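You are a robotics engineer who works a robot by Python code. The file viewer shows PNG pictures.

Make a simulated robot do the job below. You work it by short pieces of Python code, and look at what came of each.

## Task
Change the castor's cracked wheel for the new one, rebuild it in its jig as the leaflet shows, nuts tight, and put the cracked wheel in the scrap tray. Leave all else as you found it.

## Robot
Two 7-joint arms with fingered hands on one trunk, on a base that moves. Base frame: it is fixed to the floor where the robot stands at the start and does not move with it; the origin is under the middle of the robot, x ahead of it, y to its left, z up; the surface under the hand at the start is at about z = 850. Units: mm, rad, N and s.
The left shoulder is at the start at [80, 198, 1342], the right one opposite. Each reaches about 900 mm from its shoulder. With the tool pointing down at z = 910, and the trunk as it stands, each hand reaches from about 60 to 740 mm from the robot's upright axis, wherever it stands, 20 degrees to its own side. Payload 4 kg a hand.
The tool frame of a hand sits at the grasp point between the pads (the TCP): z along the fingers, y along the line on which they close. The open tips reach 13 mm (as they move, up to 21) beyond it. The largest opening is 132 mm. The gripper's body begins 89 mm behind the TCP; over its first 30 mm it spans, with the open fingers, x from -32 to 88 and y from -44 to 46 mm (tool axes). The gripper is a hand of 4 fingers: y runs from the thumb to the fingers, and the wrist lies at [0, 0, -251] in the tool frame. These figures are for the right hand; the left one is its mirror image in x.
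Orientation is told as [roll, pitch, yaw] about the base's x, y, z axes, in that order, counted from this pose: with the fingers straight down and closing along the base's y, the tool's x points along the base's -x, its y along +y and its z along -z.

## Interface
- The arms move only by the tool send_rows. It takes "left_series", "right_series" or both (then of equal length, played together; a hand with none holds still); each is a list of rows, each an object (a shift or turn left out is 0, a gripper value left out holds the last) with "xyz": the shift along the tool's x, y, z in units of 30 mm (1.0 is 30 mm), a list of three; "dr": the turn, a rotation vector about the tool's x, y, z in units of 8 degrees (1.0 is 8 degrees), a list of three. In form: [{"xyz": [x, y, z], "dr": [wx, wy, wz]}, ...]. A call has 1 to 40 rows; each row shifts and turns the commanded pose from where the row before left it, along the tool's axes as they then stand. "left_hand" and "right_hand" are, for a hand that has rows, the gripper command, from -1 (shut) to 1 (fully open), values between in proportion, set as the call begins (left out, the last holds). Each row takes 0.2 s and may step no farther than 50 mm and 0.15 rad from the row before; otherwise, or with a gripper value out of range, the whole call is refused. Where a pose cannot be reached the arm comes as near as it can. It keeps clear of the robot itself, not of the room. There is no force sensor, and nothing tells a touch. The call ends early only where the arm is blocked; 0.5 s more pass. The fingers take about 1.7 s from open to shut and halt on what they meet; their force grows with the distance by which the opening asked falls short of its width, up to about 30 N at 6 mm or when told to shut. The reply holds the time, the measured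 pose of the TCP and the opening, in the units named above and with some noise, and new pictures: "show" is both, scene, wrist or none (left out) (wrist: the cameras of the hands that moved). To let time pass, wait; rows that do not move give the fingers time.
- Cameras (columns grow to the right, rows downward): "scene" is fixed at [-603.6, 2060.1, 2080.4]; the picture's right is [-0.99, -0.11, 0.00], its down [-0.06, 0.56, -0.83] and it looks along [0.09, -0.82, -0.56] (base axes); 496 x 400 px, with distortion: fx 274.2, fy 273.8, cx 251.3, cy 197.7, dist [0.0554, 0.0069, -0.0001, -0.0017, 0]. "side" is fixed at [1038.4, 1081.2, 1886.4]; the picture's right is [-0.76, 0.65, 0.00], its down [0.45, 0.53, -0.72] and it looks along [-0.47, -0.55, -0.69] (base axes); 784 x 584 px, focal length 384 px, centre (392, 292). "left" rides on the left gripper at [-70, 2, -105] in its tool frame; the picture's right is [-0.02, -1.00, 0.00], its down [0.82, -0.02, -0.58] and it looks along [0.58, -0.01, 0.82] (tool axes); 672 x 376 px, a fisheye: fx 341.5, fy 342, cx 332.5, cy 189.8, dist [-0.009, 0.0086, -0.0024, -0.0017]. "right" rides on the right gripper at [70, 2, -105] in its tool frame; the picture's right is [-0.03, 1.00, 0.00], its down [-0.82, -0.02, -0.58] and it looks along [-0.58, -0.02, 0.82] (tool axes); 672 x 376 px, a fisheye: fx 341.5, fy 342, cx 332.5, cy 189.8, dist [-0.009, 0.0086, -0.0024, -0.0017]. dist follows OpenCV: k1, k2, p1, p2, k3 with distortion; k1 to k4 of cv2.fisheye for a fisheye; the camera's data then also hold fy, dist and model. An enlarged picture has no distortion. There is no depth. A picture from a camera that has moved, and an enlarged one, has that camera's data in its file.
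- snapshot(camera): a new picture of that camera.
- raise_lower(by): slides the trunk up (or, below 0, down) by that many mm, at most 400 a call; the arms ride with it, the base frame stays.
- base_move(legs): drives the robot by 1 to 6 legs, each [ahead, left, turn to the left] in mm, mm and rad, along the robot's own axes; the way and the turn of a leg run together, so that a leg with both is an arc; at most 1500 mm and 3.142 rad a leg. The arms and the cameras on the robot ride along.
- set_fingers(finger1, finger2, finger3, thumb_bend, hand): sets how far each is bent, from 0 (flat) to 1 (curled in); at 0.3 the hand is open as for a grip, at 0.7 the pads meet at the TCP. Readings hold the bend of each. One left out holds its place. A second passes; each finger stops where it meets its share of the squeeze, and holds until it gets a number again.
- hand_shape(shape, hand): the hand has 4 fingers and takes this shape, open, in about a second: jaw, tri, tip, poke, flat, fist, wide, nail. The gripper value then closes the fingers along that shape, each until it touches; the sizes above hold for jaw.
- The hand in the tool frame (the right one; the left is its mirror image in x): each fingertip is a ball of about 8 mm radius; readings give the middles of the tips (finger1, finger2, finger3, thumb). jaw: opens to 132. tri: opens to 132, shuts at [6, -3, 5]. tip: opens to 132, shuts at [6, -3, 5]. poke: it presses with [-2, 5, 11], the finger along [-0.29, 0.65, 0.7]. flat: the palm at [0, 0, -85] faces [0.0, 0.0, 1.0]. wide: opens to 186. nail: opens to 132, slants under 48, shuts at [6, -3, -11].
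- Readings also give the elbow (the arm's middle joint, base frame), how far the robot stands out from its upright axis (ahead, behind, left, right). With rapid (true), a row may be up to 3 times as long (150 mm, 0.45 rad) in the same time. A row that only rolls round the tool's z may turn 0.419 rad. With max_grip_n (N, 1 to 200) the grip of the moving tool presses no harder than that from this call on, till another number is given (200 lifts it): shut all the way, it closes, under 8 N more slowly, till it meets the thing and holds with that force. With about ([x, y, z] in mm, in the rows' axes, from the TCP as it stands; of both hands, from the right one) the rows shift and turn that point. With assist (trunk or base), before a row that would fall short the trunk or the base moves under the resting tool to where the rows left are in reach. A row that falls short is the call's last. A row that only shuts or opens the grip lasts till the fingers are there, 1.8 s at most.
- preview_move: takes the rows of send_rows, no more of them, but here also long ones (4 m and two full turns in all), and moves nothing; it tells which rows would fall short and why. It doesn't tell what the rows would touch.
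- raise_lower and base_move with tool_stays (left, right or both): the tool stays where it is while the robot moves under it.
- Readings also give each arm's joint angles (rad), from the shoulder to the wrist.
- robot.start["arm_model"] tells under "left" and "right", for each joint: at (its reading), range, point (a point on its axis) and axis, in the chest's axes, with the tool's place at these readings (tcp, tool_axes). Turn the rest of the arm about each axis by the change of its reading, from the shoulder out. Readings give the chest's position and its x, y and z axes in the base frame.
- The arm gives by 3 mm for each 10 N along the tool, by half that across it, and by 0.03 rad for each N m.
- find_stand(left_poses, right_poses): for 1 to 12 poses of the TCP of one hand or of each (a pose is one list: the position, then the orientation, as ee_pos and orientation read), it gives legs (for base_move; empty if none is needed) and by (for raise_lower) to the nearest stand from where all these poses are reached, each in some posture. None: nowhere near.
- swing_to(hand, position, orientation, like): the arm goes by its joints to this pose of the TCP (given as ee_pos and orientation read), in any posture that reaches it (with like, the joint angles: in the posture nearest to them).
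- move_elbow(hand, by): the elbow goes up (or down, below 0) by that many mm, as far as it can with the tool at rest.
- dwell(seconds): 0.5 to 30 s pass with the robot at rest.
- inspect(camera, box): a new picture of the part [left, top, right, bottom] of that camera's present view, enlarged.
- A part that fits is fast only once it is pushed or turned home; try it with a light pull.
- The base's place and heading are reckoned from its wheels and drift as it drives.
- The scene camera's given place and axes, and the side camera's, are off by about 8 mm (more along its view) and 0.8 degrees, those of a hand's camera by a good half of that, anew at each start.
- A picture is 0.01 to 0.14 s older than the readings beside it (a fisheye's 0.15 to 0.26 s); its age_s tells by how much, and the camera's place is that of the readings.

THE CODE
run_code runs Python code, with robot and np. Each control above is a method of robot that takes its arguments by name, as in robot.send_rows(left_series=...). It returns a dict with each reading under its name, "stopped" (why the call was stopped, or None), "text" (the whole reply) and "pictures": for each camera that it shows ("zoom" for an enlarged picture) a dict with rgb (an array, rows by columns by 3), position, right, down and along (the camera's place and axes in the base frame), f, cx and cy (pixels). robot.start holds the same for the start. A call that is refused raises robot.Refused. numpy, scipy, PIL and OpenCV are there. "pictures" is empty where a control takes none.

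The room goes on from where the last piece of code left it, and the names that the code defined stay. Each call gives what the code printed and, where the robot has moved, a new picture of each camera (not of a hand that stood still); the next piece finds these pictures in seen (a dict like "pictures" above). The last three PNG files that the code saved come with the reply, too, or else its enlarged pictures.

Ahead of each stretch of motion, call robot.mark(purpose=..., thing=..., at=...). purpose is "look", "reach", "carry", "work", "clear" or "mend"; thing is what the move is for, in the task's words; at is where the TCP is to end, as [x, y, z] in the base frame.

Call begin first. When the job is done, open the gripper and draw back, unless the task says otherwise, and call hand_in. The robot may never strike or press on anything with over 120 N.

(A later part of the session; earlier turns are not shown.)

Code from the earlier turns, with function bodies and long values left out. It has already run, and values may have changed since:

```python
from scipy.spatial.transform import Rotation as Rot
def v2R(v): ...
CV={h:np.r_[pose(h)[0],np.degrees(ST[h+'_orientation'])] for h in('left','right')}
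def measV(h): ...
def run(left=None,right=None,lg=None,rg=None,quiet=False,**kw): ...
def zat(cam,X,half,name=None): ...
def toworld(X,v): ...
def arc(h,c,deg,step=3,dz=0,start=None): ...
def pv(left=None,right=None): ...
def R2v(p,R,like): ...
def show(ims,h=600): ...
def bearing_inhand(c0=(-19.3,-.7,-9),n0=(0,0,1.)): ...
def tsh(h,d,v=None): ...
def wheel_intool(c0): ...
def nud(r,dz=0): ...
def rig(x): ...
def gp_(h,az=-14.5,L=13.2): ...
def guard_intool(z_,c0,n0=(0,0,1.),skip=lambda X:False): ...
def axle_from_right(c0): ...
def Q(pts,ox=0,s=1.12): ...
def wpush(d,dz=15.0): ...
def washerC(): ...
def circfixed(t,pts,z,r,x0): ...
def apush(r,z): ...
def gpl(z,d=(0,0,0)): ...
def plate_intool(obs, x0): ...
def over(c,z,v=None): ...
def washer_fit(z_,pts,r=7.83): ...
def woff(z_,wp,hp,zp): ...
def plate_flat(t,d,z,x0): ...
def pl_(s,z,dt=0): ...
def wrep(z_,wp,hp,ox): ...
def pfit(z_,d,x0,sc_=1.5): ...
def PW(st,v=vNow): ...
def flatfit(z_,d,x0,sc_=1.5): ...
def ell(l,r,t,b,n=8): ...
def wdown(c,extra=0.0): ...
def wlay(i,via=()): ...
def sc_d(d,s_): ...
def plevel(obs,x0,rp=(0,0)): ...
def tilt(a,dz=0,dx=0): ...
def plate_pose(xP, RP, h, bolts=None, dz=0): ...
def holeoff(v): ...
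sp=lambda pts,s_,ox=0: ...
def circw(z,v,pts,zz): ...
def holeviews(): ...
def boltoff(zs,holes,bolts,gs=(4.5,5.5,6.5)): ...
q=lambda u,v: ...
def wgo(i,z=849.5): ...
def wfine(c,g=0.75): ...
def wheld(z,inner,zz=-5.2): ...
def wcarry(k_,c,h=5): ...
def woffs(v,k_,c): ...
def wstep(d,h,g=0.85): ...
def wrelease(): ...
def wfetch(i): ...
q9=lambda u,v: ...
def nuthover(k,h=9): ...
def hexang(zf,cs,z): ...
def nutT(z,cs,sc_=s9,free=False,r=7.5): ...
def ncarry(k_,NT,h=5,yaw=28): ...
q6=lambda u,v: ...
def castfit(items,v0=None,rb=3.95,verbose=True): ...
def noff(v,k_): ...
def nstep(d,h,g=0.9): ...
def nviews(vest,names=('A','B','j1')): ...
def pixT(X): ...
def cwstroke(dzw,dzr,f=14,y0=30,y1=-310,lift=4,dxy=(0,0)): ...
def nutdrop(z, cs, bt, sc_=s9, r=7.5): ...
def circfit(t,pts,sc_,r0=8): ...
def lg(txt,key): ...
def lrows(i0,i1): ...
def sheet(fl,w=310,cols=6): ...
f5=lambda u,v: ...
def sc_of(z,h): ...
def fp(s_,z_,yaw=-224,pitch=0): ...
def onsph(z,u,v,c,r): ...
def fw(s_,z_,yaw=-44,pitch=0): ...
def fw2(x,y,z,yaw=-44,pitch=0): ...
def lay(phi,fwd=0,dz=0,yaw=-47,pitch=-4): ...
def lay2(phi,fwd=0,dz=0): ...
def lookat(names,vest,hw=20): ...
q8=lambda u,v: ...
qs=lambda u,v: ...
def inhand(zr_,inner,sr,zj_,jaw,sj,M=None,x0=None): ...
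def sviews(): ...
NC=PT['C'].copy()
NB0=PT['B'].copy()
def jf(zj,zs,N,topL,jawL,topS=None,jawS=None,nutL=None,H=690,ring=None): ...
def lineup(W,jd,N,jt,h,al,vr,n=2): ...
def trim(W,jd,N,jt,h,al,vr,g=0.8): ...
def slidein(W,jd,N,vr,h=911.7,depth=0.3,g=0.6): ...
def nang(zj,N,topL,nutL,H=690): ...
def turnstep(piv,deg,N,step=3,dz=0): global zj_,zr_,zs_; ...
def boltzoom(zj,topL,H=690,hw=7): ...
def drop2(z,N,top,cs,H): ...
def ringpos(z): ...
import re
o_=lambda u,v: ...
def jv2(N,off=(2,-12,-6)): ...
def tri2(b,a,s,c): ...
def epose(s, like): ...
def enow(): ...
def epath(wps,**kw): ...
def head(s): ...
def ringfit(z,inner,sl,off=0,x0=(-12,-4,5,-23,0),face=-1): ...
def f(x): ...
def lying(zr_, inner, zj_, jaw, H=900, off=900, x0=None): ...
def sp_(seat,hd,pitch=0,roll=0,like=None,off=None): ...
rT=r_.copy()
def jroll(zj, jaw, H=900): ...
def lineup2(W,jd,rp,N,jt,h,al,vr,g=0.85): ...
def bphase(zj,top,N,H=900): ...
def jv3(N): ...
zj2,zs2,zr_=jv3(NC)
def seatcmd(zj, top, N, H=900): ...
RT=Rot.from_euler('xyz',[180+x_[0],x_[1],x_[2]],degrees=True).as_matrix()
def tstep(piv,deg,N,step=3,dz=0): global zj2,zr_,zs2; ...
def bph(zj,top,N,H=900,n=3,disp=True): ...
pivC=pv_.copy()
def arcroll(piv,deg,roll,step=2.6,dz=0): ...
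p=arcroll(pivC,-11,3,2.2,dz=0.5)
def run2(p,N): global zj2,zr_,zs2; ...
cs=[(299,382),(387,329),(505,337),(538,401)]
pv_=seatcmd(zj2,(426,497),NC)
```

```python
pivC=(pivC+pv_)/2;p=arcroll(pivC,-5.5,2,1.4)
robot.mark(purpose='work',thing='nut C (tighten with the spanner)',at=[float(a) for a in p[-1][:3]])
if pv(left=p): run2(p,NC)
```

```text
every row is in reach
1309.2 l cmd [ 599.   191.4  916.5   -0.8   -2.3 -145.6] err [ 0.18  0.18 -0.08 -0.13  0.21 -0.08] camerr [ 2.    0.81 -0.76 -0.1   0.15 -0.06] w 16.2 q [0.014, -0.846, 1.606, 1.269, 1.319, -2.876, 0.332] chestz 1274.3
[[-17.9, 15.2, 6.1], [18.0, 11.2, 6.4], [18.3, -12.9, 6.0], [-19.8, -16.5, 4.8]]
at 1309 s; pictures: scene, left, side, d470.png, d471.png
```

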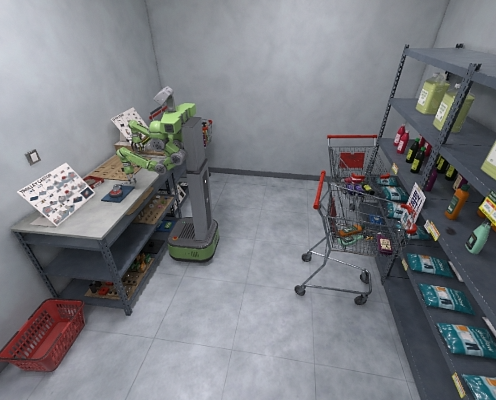

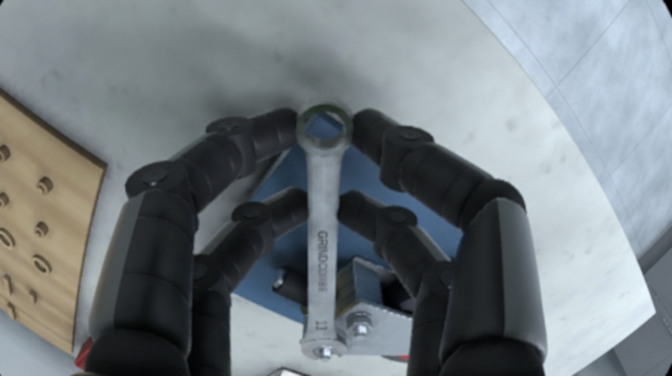

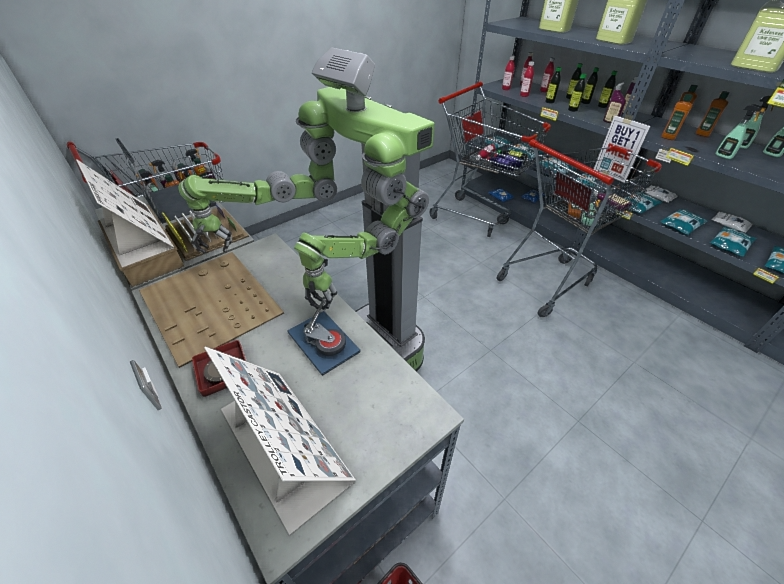

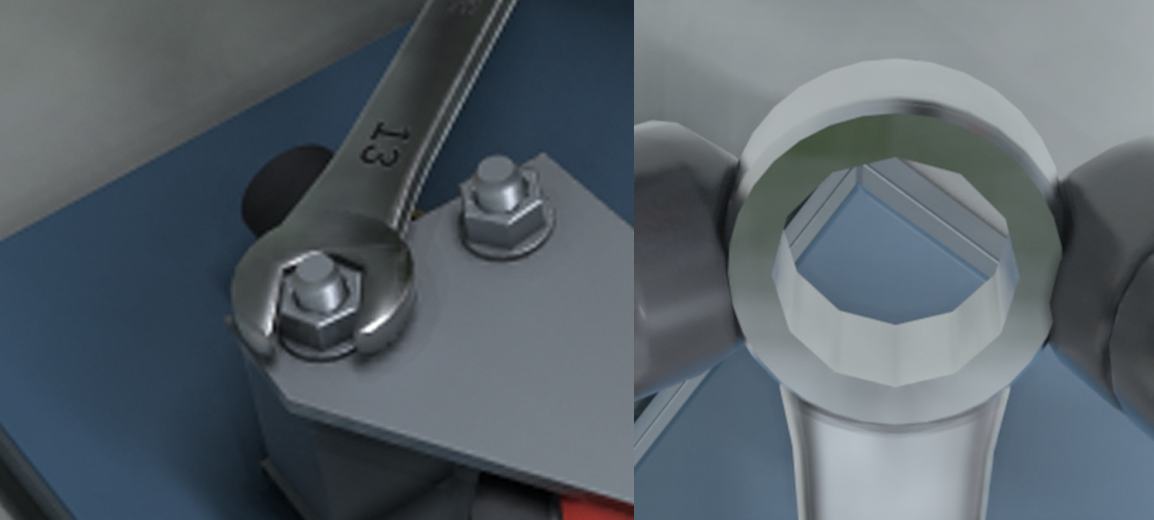

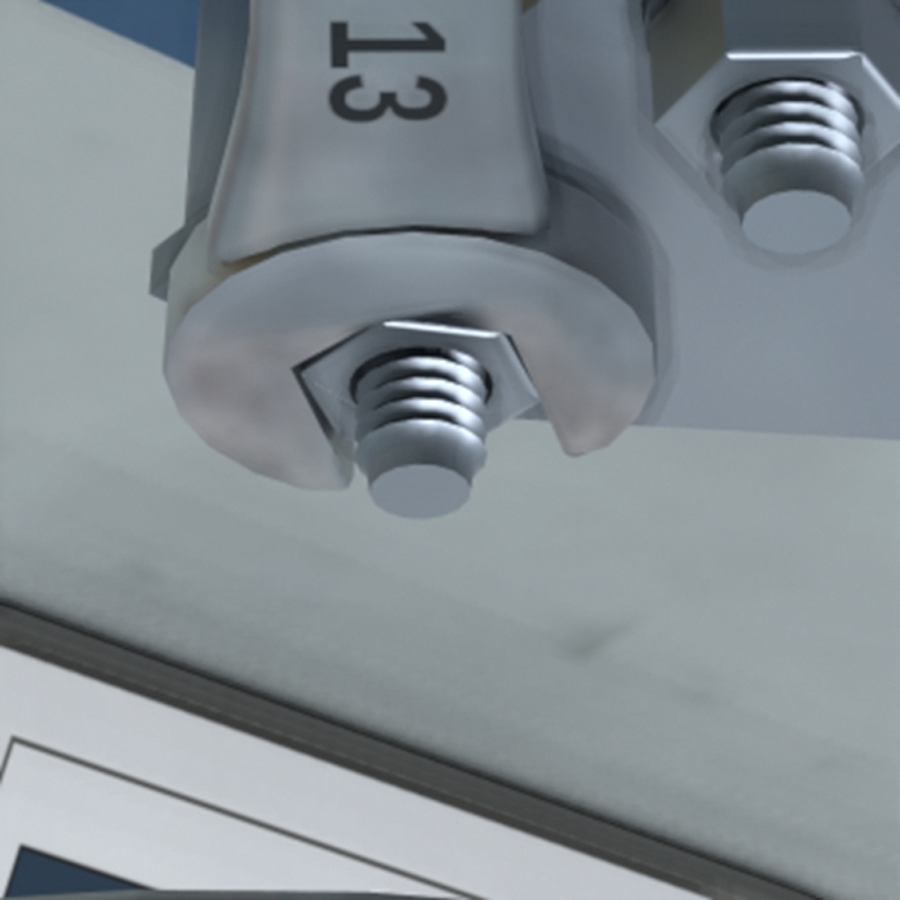

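```python
cs=[(297,373),(385,323),(503,335),(537,399)]
r=nang(zj2,NC,(420,491),cs,H=900);drop2(zj2,NC,(420,491),cs,900)
bph(zj2,(420,491),NC);pv_=seatcmd(zj2,(420,491),NC);print((NC-pv_).round(1))
x_=jroll(zj2,{'tipA':(345,488),'tipB':(570,455),'cA':(293,370),'cB':(510,335)})
```

```text
nut z, angle, res 914.06 52.9 2.6
drop 6.33 ang 52.6 range 226.7 222.1 res 2.5
bolt phase (np.float64(0.34), np.float64(18.0), array([241., 240.]))
bolt top in tool [131.6  -3.1  -8. ] model [131.6  -3.1  -8.2]
[0.6 0.8 1.1]
in hand roll,pitch,yaw [-2.65  1.32  0.47  0.33] res 2.6
at 1309 s; pictures: d472.png
```

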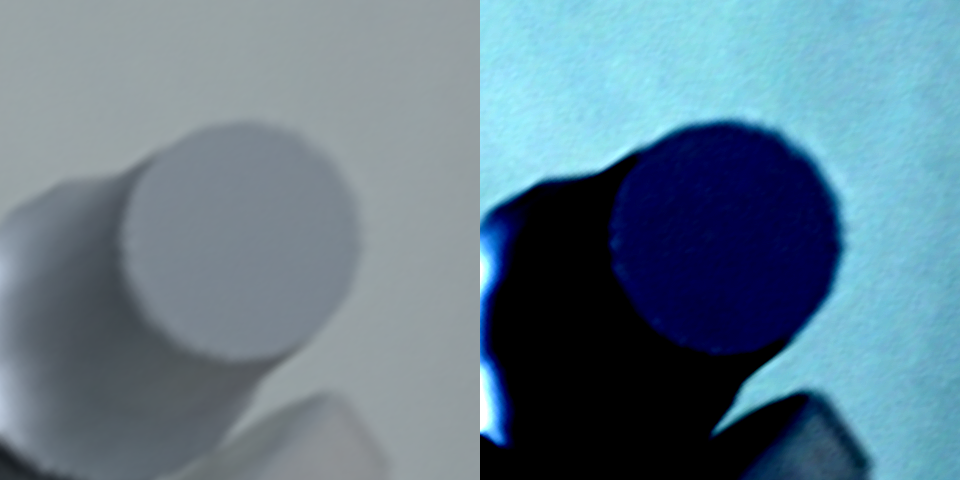

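```python
pivC=(pivC+pv_)/2;p=arcroll(pivC,-8,2.5,1.6)
robot.mark(purpose='work',thing='nut C (tighten with the spanner)',at=[float(a) for a in p[-1][:3]])
if pv(left=p): run2(p,NC)
```

```text
every row is in reach
1310.6 l cmd [ 589.3  207.3  916.6    1.7   -2.3 -153.7] err [ 1.04 -0.86 -1.26 -0.29  0.34 -0.19] camerr [ 1.78  0.57 -2.45 -0.28  0.12 -0.21] w 16.2 q [0.093, -0.883, 1.569, 1.358, 1.354, -2.878, 0.127] chestz 1274.3
[[-17.9, 15.2, 6.1], [18.0, 11.2, 6.4], [18.3, -12.9, 6.0], [-19.2, -16.1, 5.2]]
at 1311 s; pictures: scene, left, side, d473.png, d474.png
```

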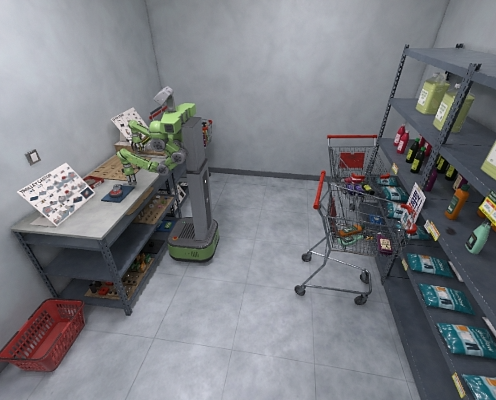

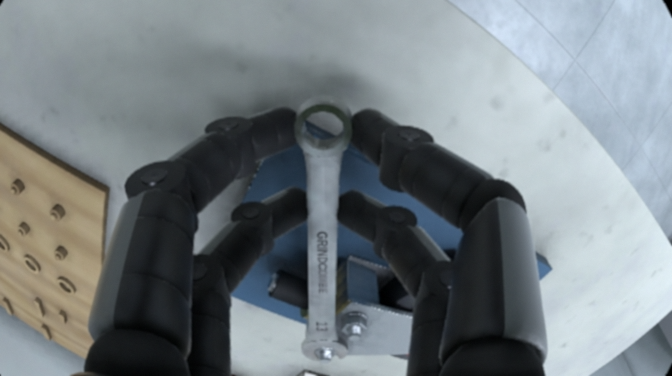

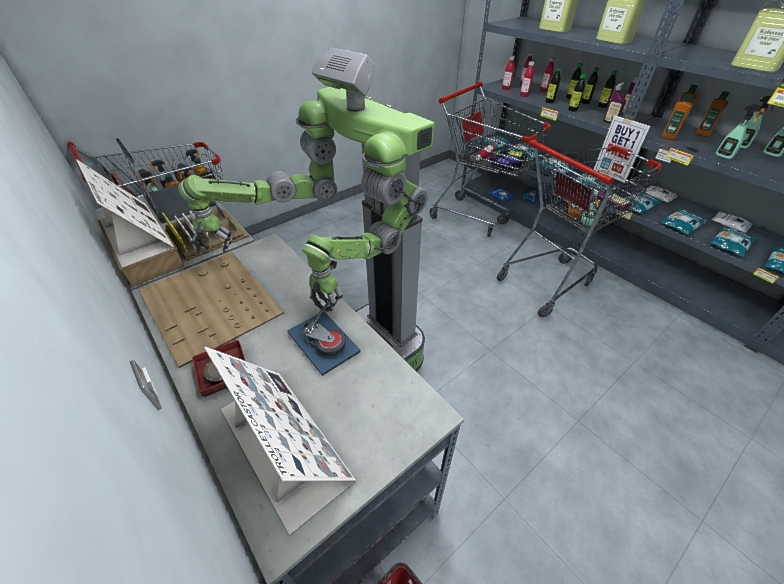

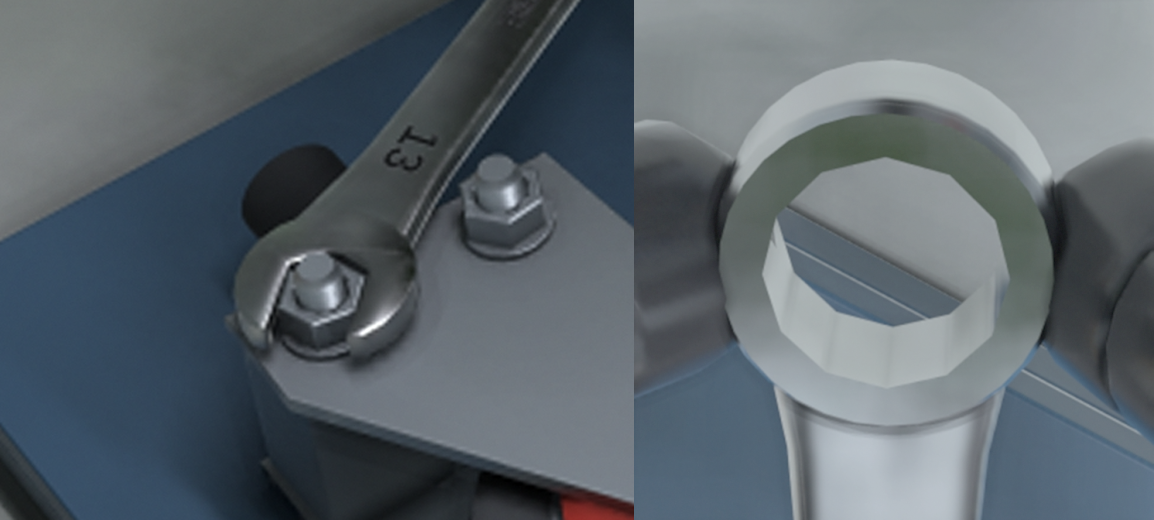

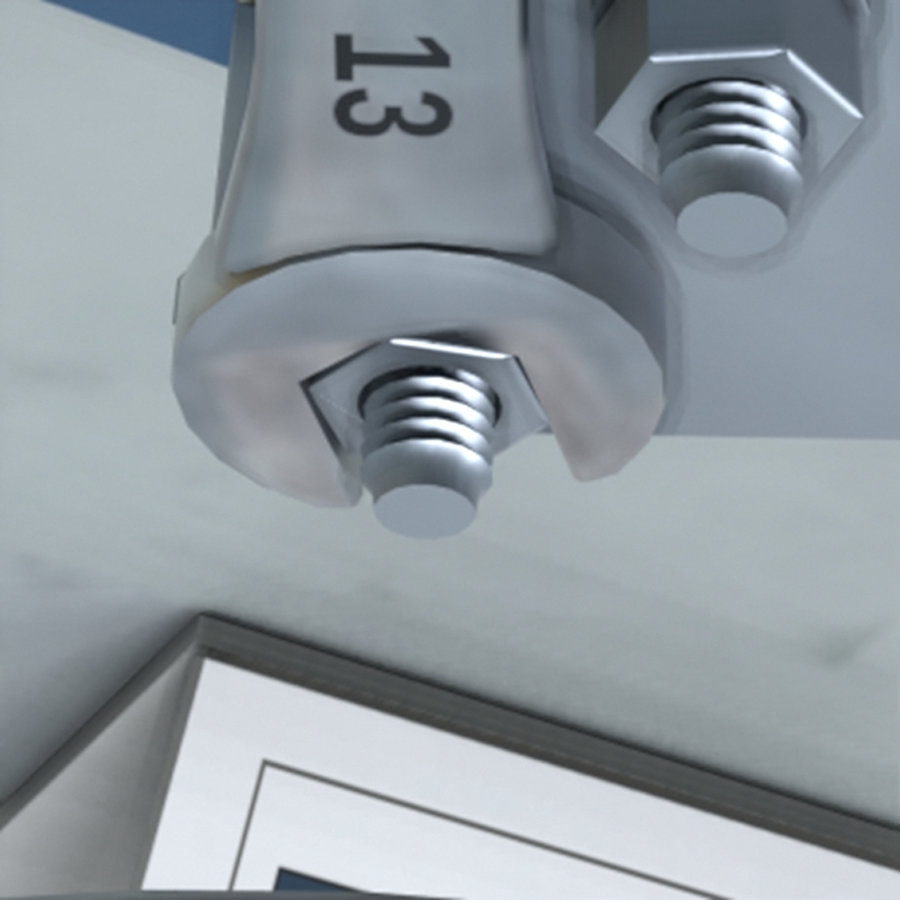

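```python
cs=[(306,386),(392,339),(511,355),(545,419)]
r=nang(zj2,NC,(424,511),cs,H=900);drop2(zj2,NC,(424,511),cs,900)
csB=[(595,132),(652,57),(787,50),(862,117)]
r=nang(zj2,NB0,(733,225),csB,H=900);drop2(zj2,NB0,(733,225),csB,900)
bph(zj2,(424,511),NC,disp=False);bph(zj2,(733,225),NB0,disp=False)
zs=zat('side',np.array([690,290,912.]),9);show([zs['rgb'][120:480,130:660]],1000)
```

```text
nut z, angle, res 913.91 45.4 3.2
drop 6.51 ang 44.8 range 227.5 221.4 res 1.8
nut z, angle, res 914.44 5.2 1.7
drop 5.99 ang 4.6 range 200.6 196.3 res 1.1
bolt phase (np.float64(0.26), np.float64(17.7), array([241., 240.]))
bolt phase (np.float64(0.33), np.float64(19.9), array([240., 245.]))
at 1311 s; pictures: d475.png
```

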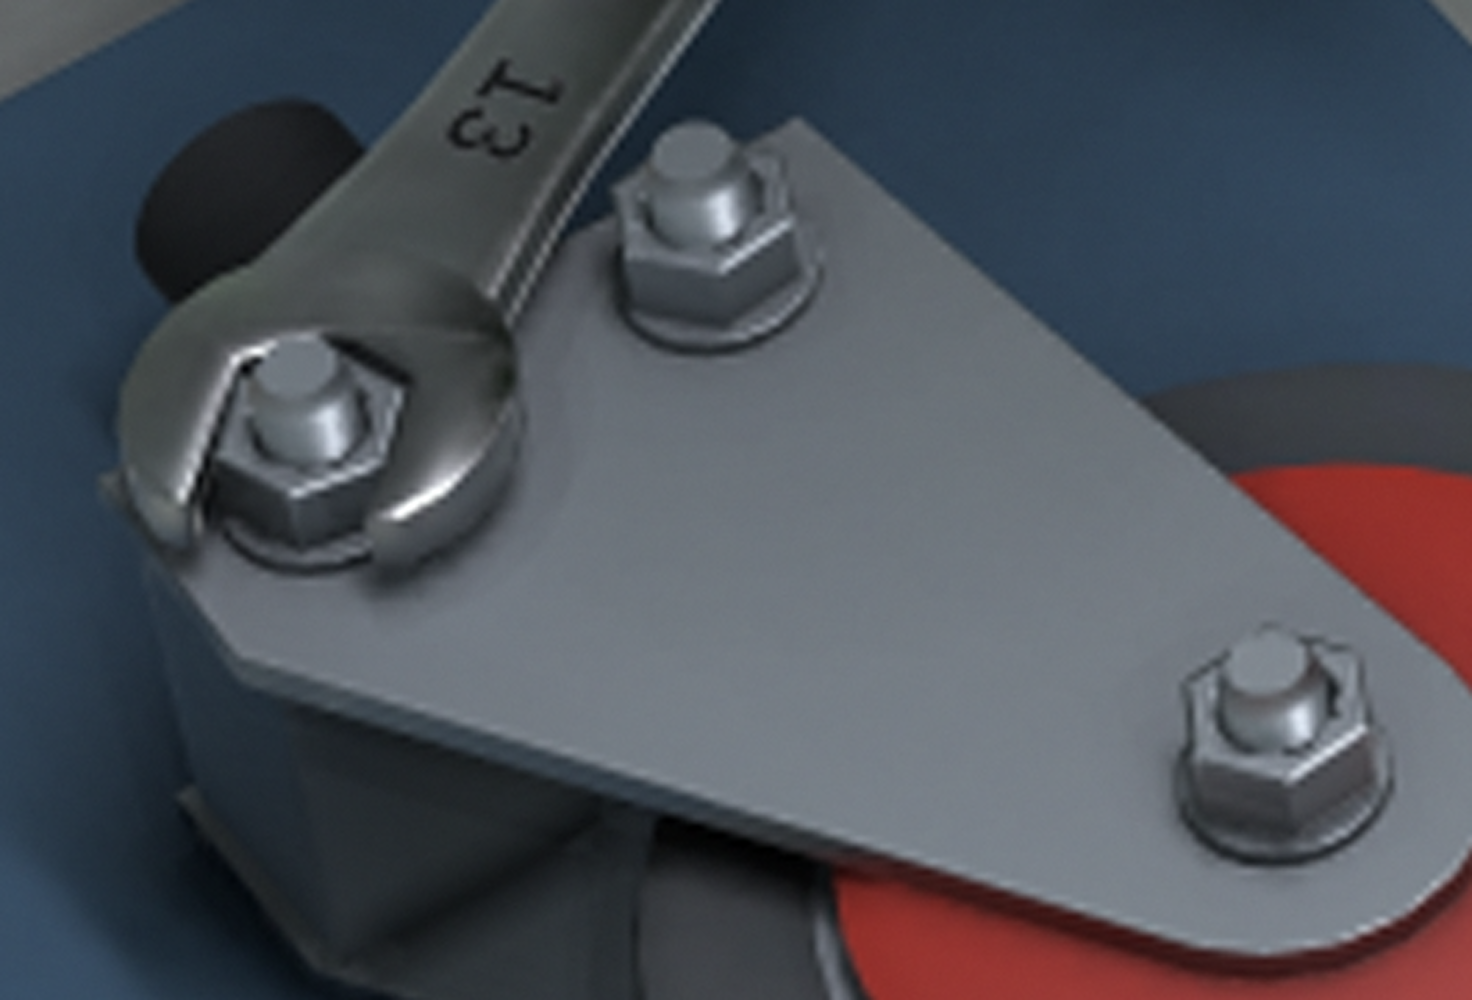

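```python
import os,glob
from PIL import Image,ImageDraw
print(os.getcwd());fs=sorted(glob.glob('d*.png'),key=lambda s:int(re.sub(r'\D','',s) or 0));print(len(fs),fs[:3]);print(len(glob.glob('*_zoom.png')),[f for f in os.listdir('.') if not f.endswith('.png')][:20])
def sheet(files,w=230,h=130,cols=8,name='sheet.png'):
    rows=(len(files)+cols-1)//cols;S_im=Image.new('RGB',(w*cols,h*rows))
    for i,f in enumerate(files):
        im=Image.open(f).convert('RGB');im.thumbnail((w,h));S_im.paste(im,((i%cols)*w,(i//cols)*h));ImageDraw.Draw(S_im).text(((i%cols)*w+2,(i//cols)*h+2),os.path.basename(f)[:-4],fill=(255,255,0))
    S_im.save(name)
sheet(fs[:80],name='sheet1.png')
```

```text
/workdir/runs/start0
476 ['d_r.png', 'd001.png', 'd002.png']
0 ['now.json', '.link', '.new', '.mark', '.shown', 'printed.txt', 'pics']
at 1311 s; pictures: sheet1.png
```

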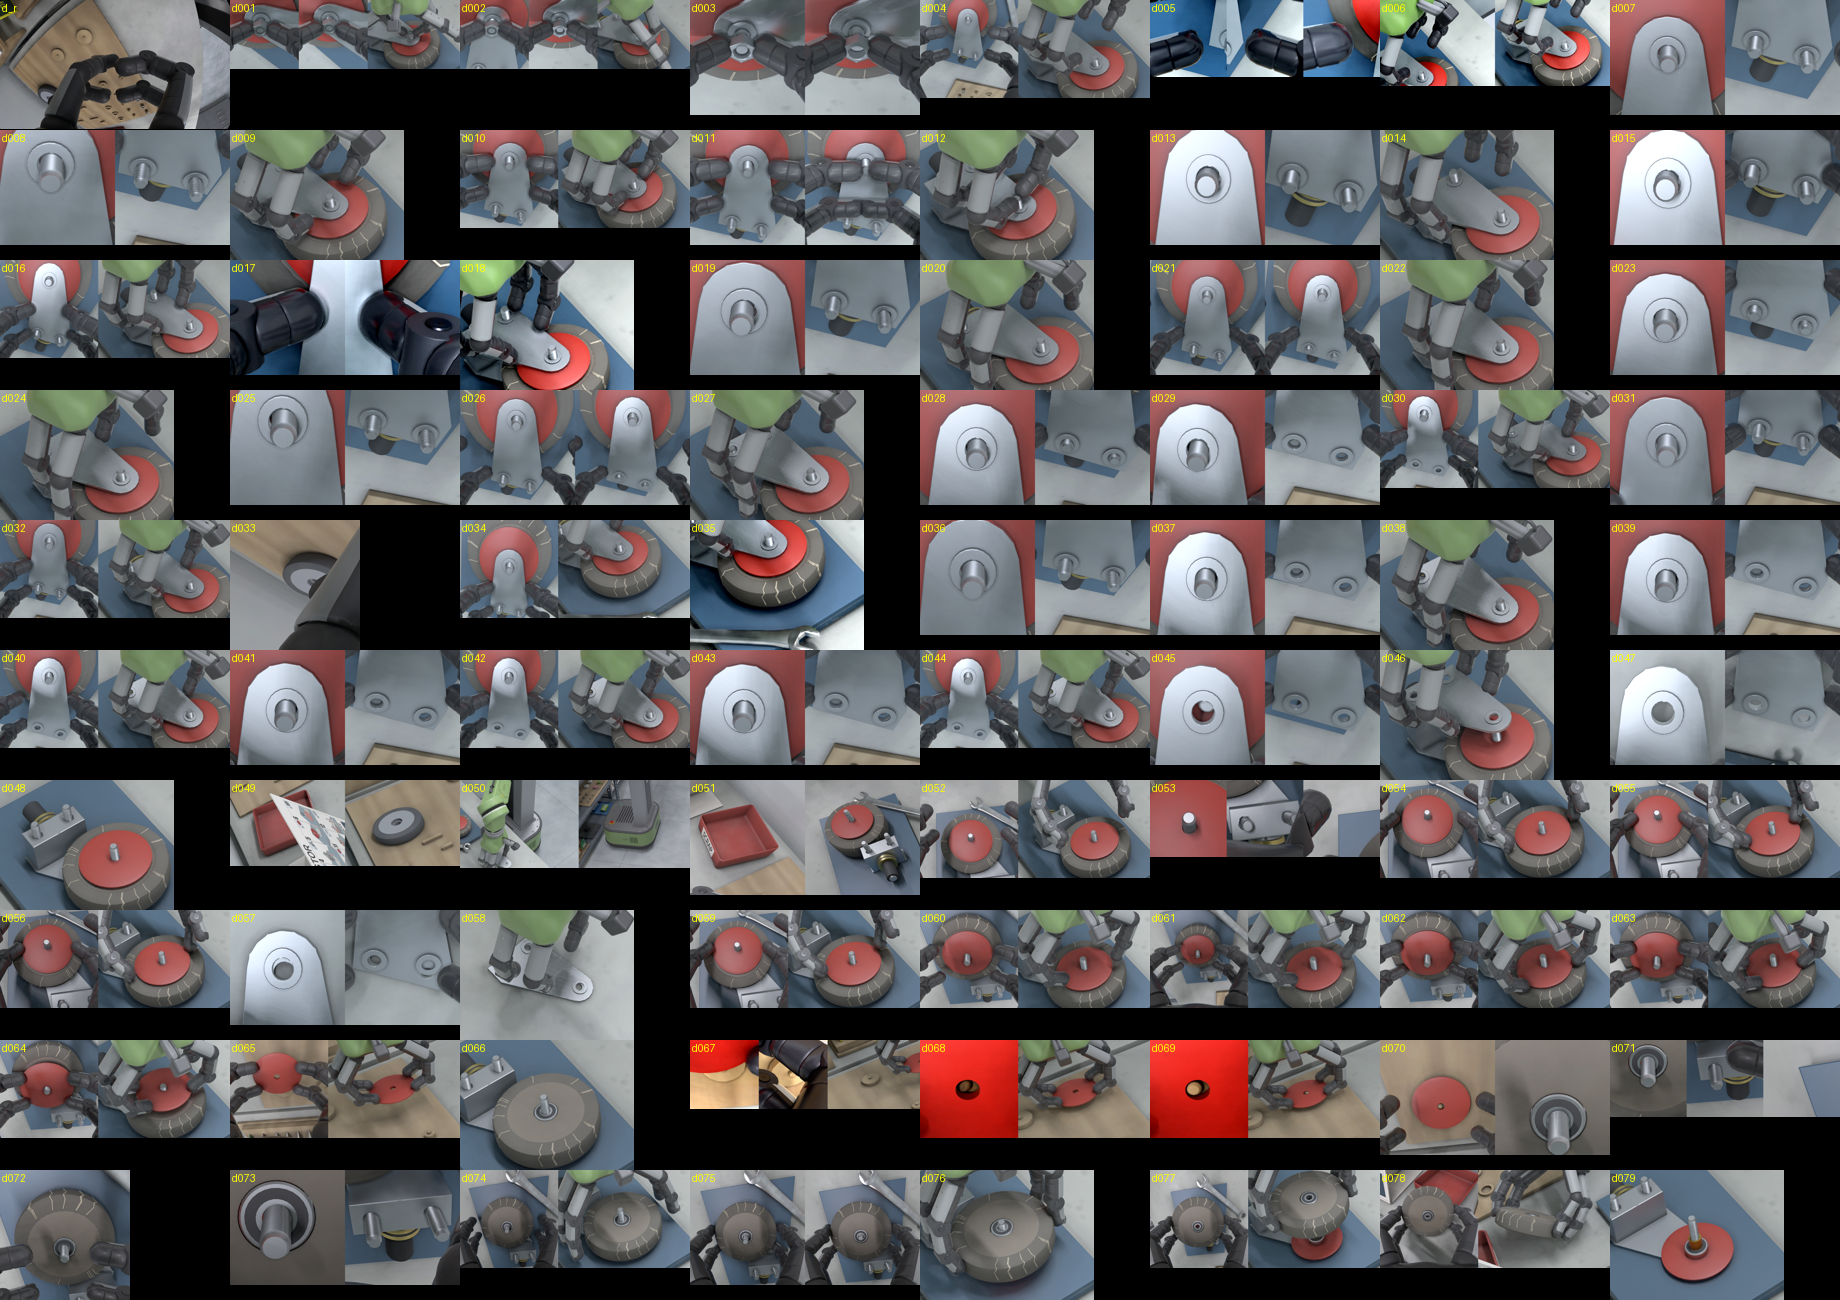

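```python
zf=sorted(glob.glob('pics/*zoom*.png'),key=lambda s:int(re.match(r'\d+',os.path.basename(s)).group()));print(len(zf),zf[:3])
sheet(zf[:120],w=154,h=130,cols=12,name='sheet1.png');sheet(zf[120:240],w=154,h=130,cols=12,name='sheet2.png')
```

```text
1342 ['pics/002_zoom.png', 'pics/003_zoom.png', 'pics/004_zoom.png']
at 1311 s; pictures: sheet1.png, sheet2.png
```

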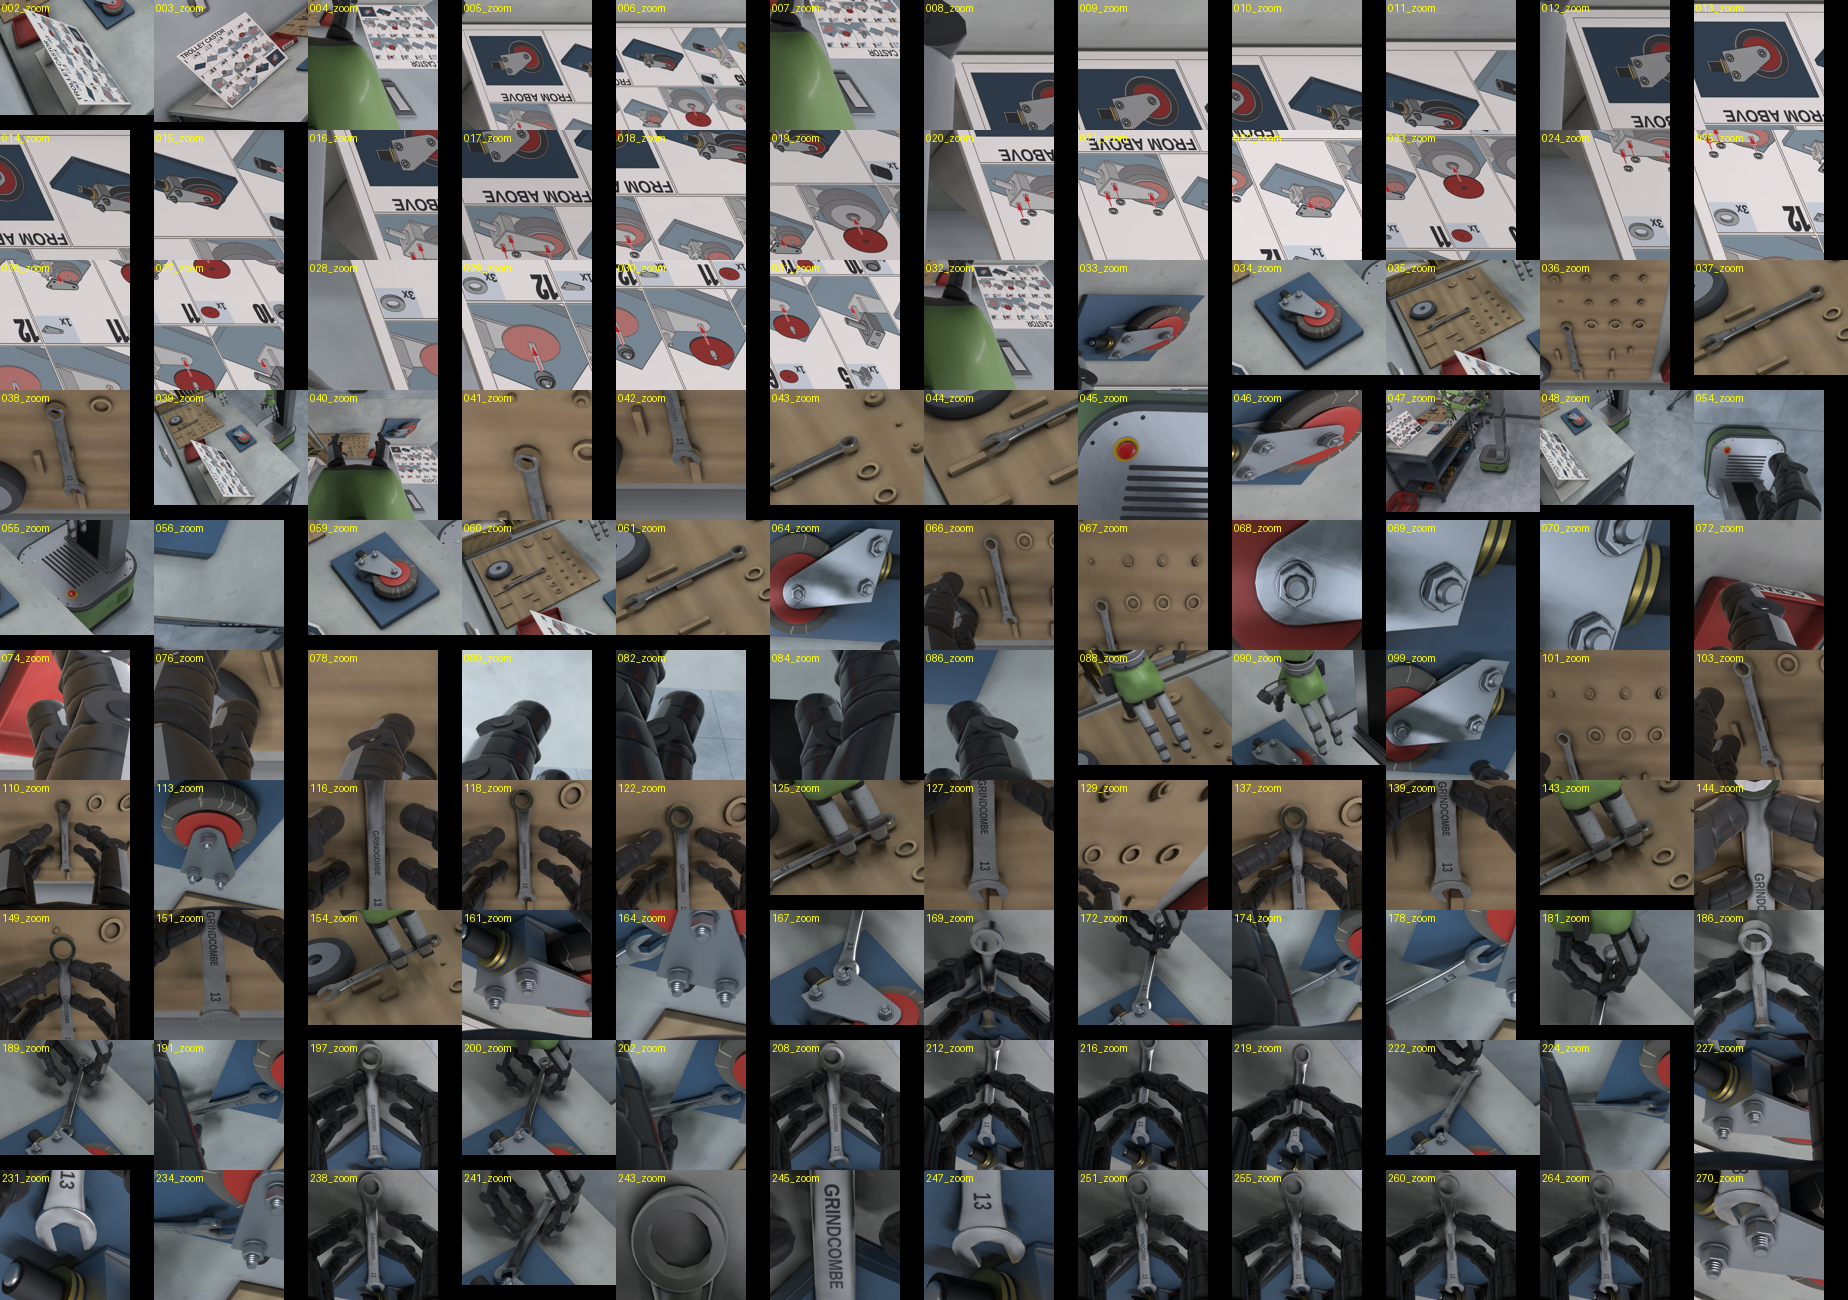

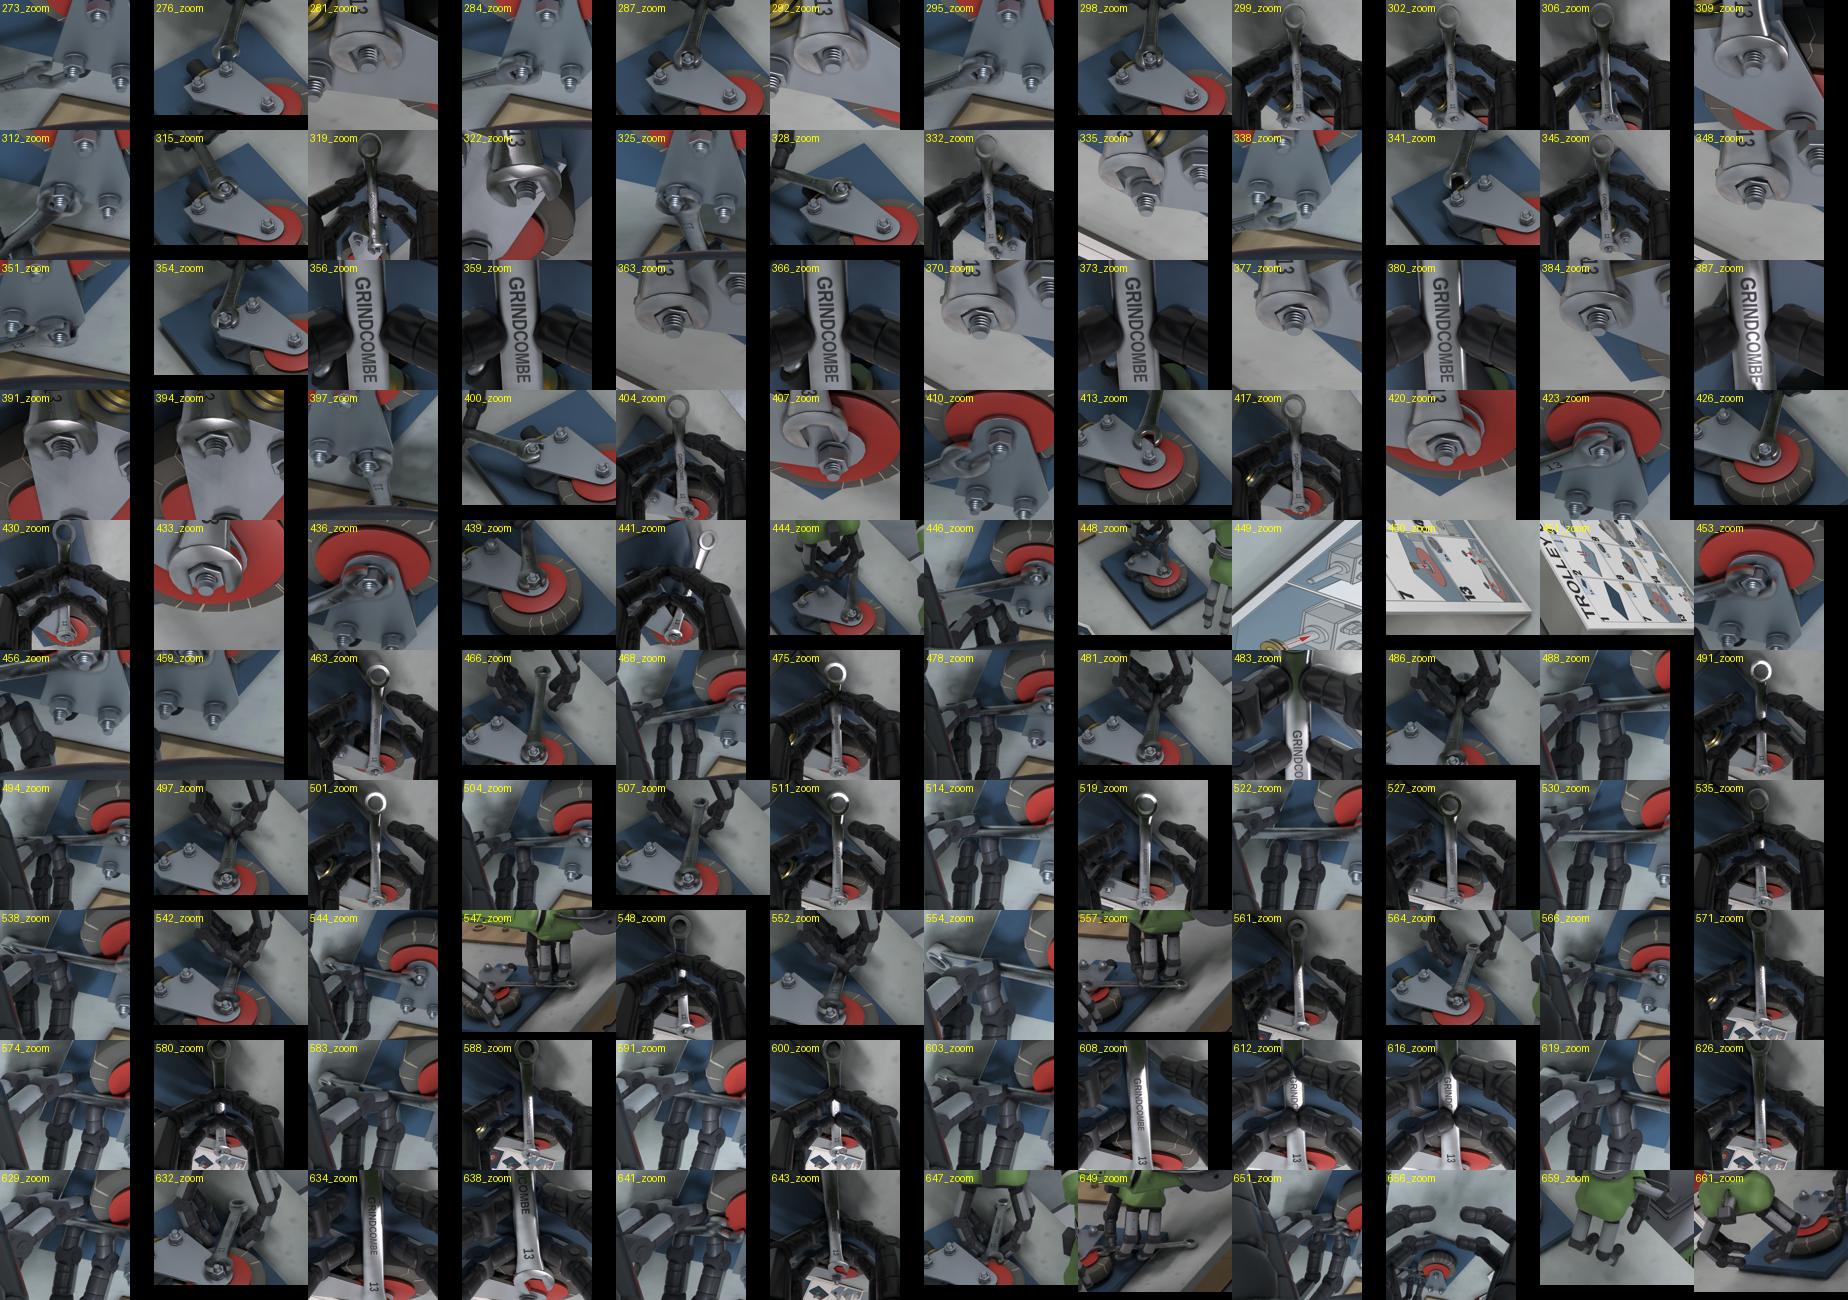

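```python
L_=lambda n:np.array(Image.open(f'pics/{n}_zoom.png').convert('RGB'))
show([L_(161),L_(227)],930);show([L_(270),L_(335)],930);show([L_(407),L_(164)],930)
```

```text
at 1311 s; pictures: d476.png, d477.png, d478.png
```

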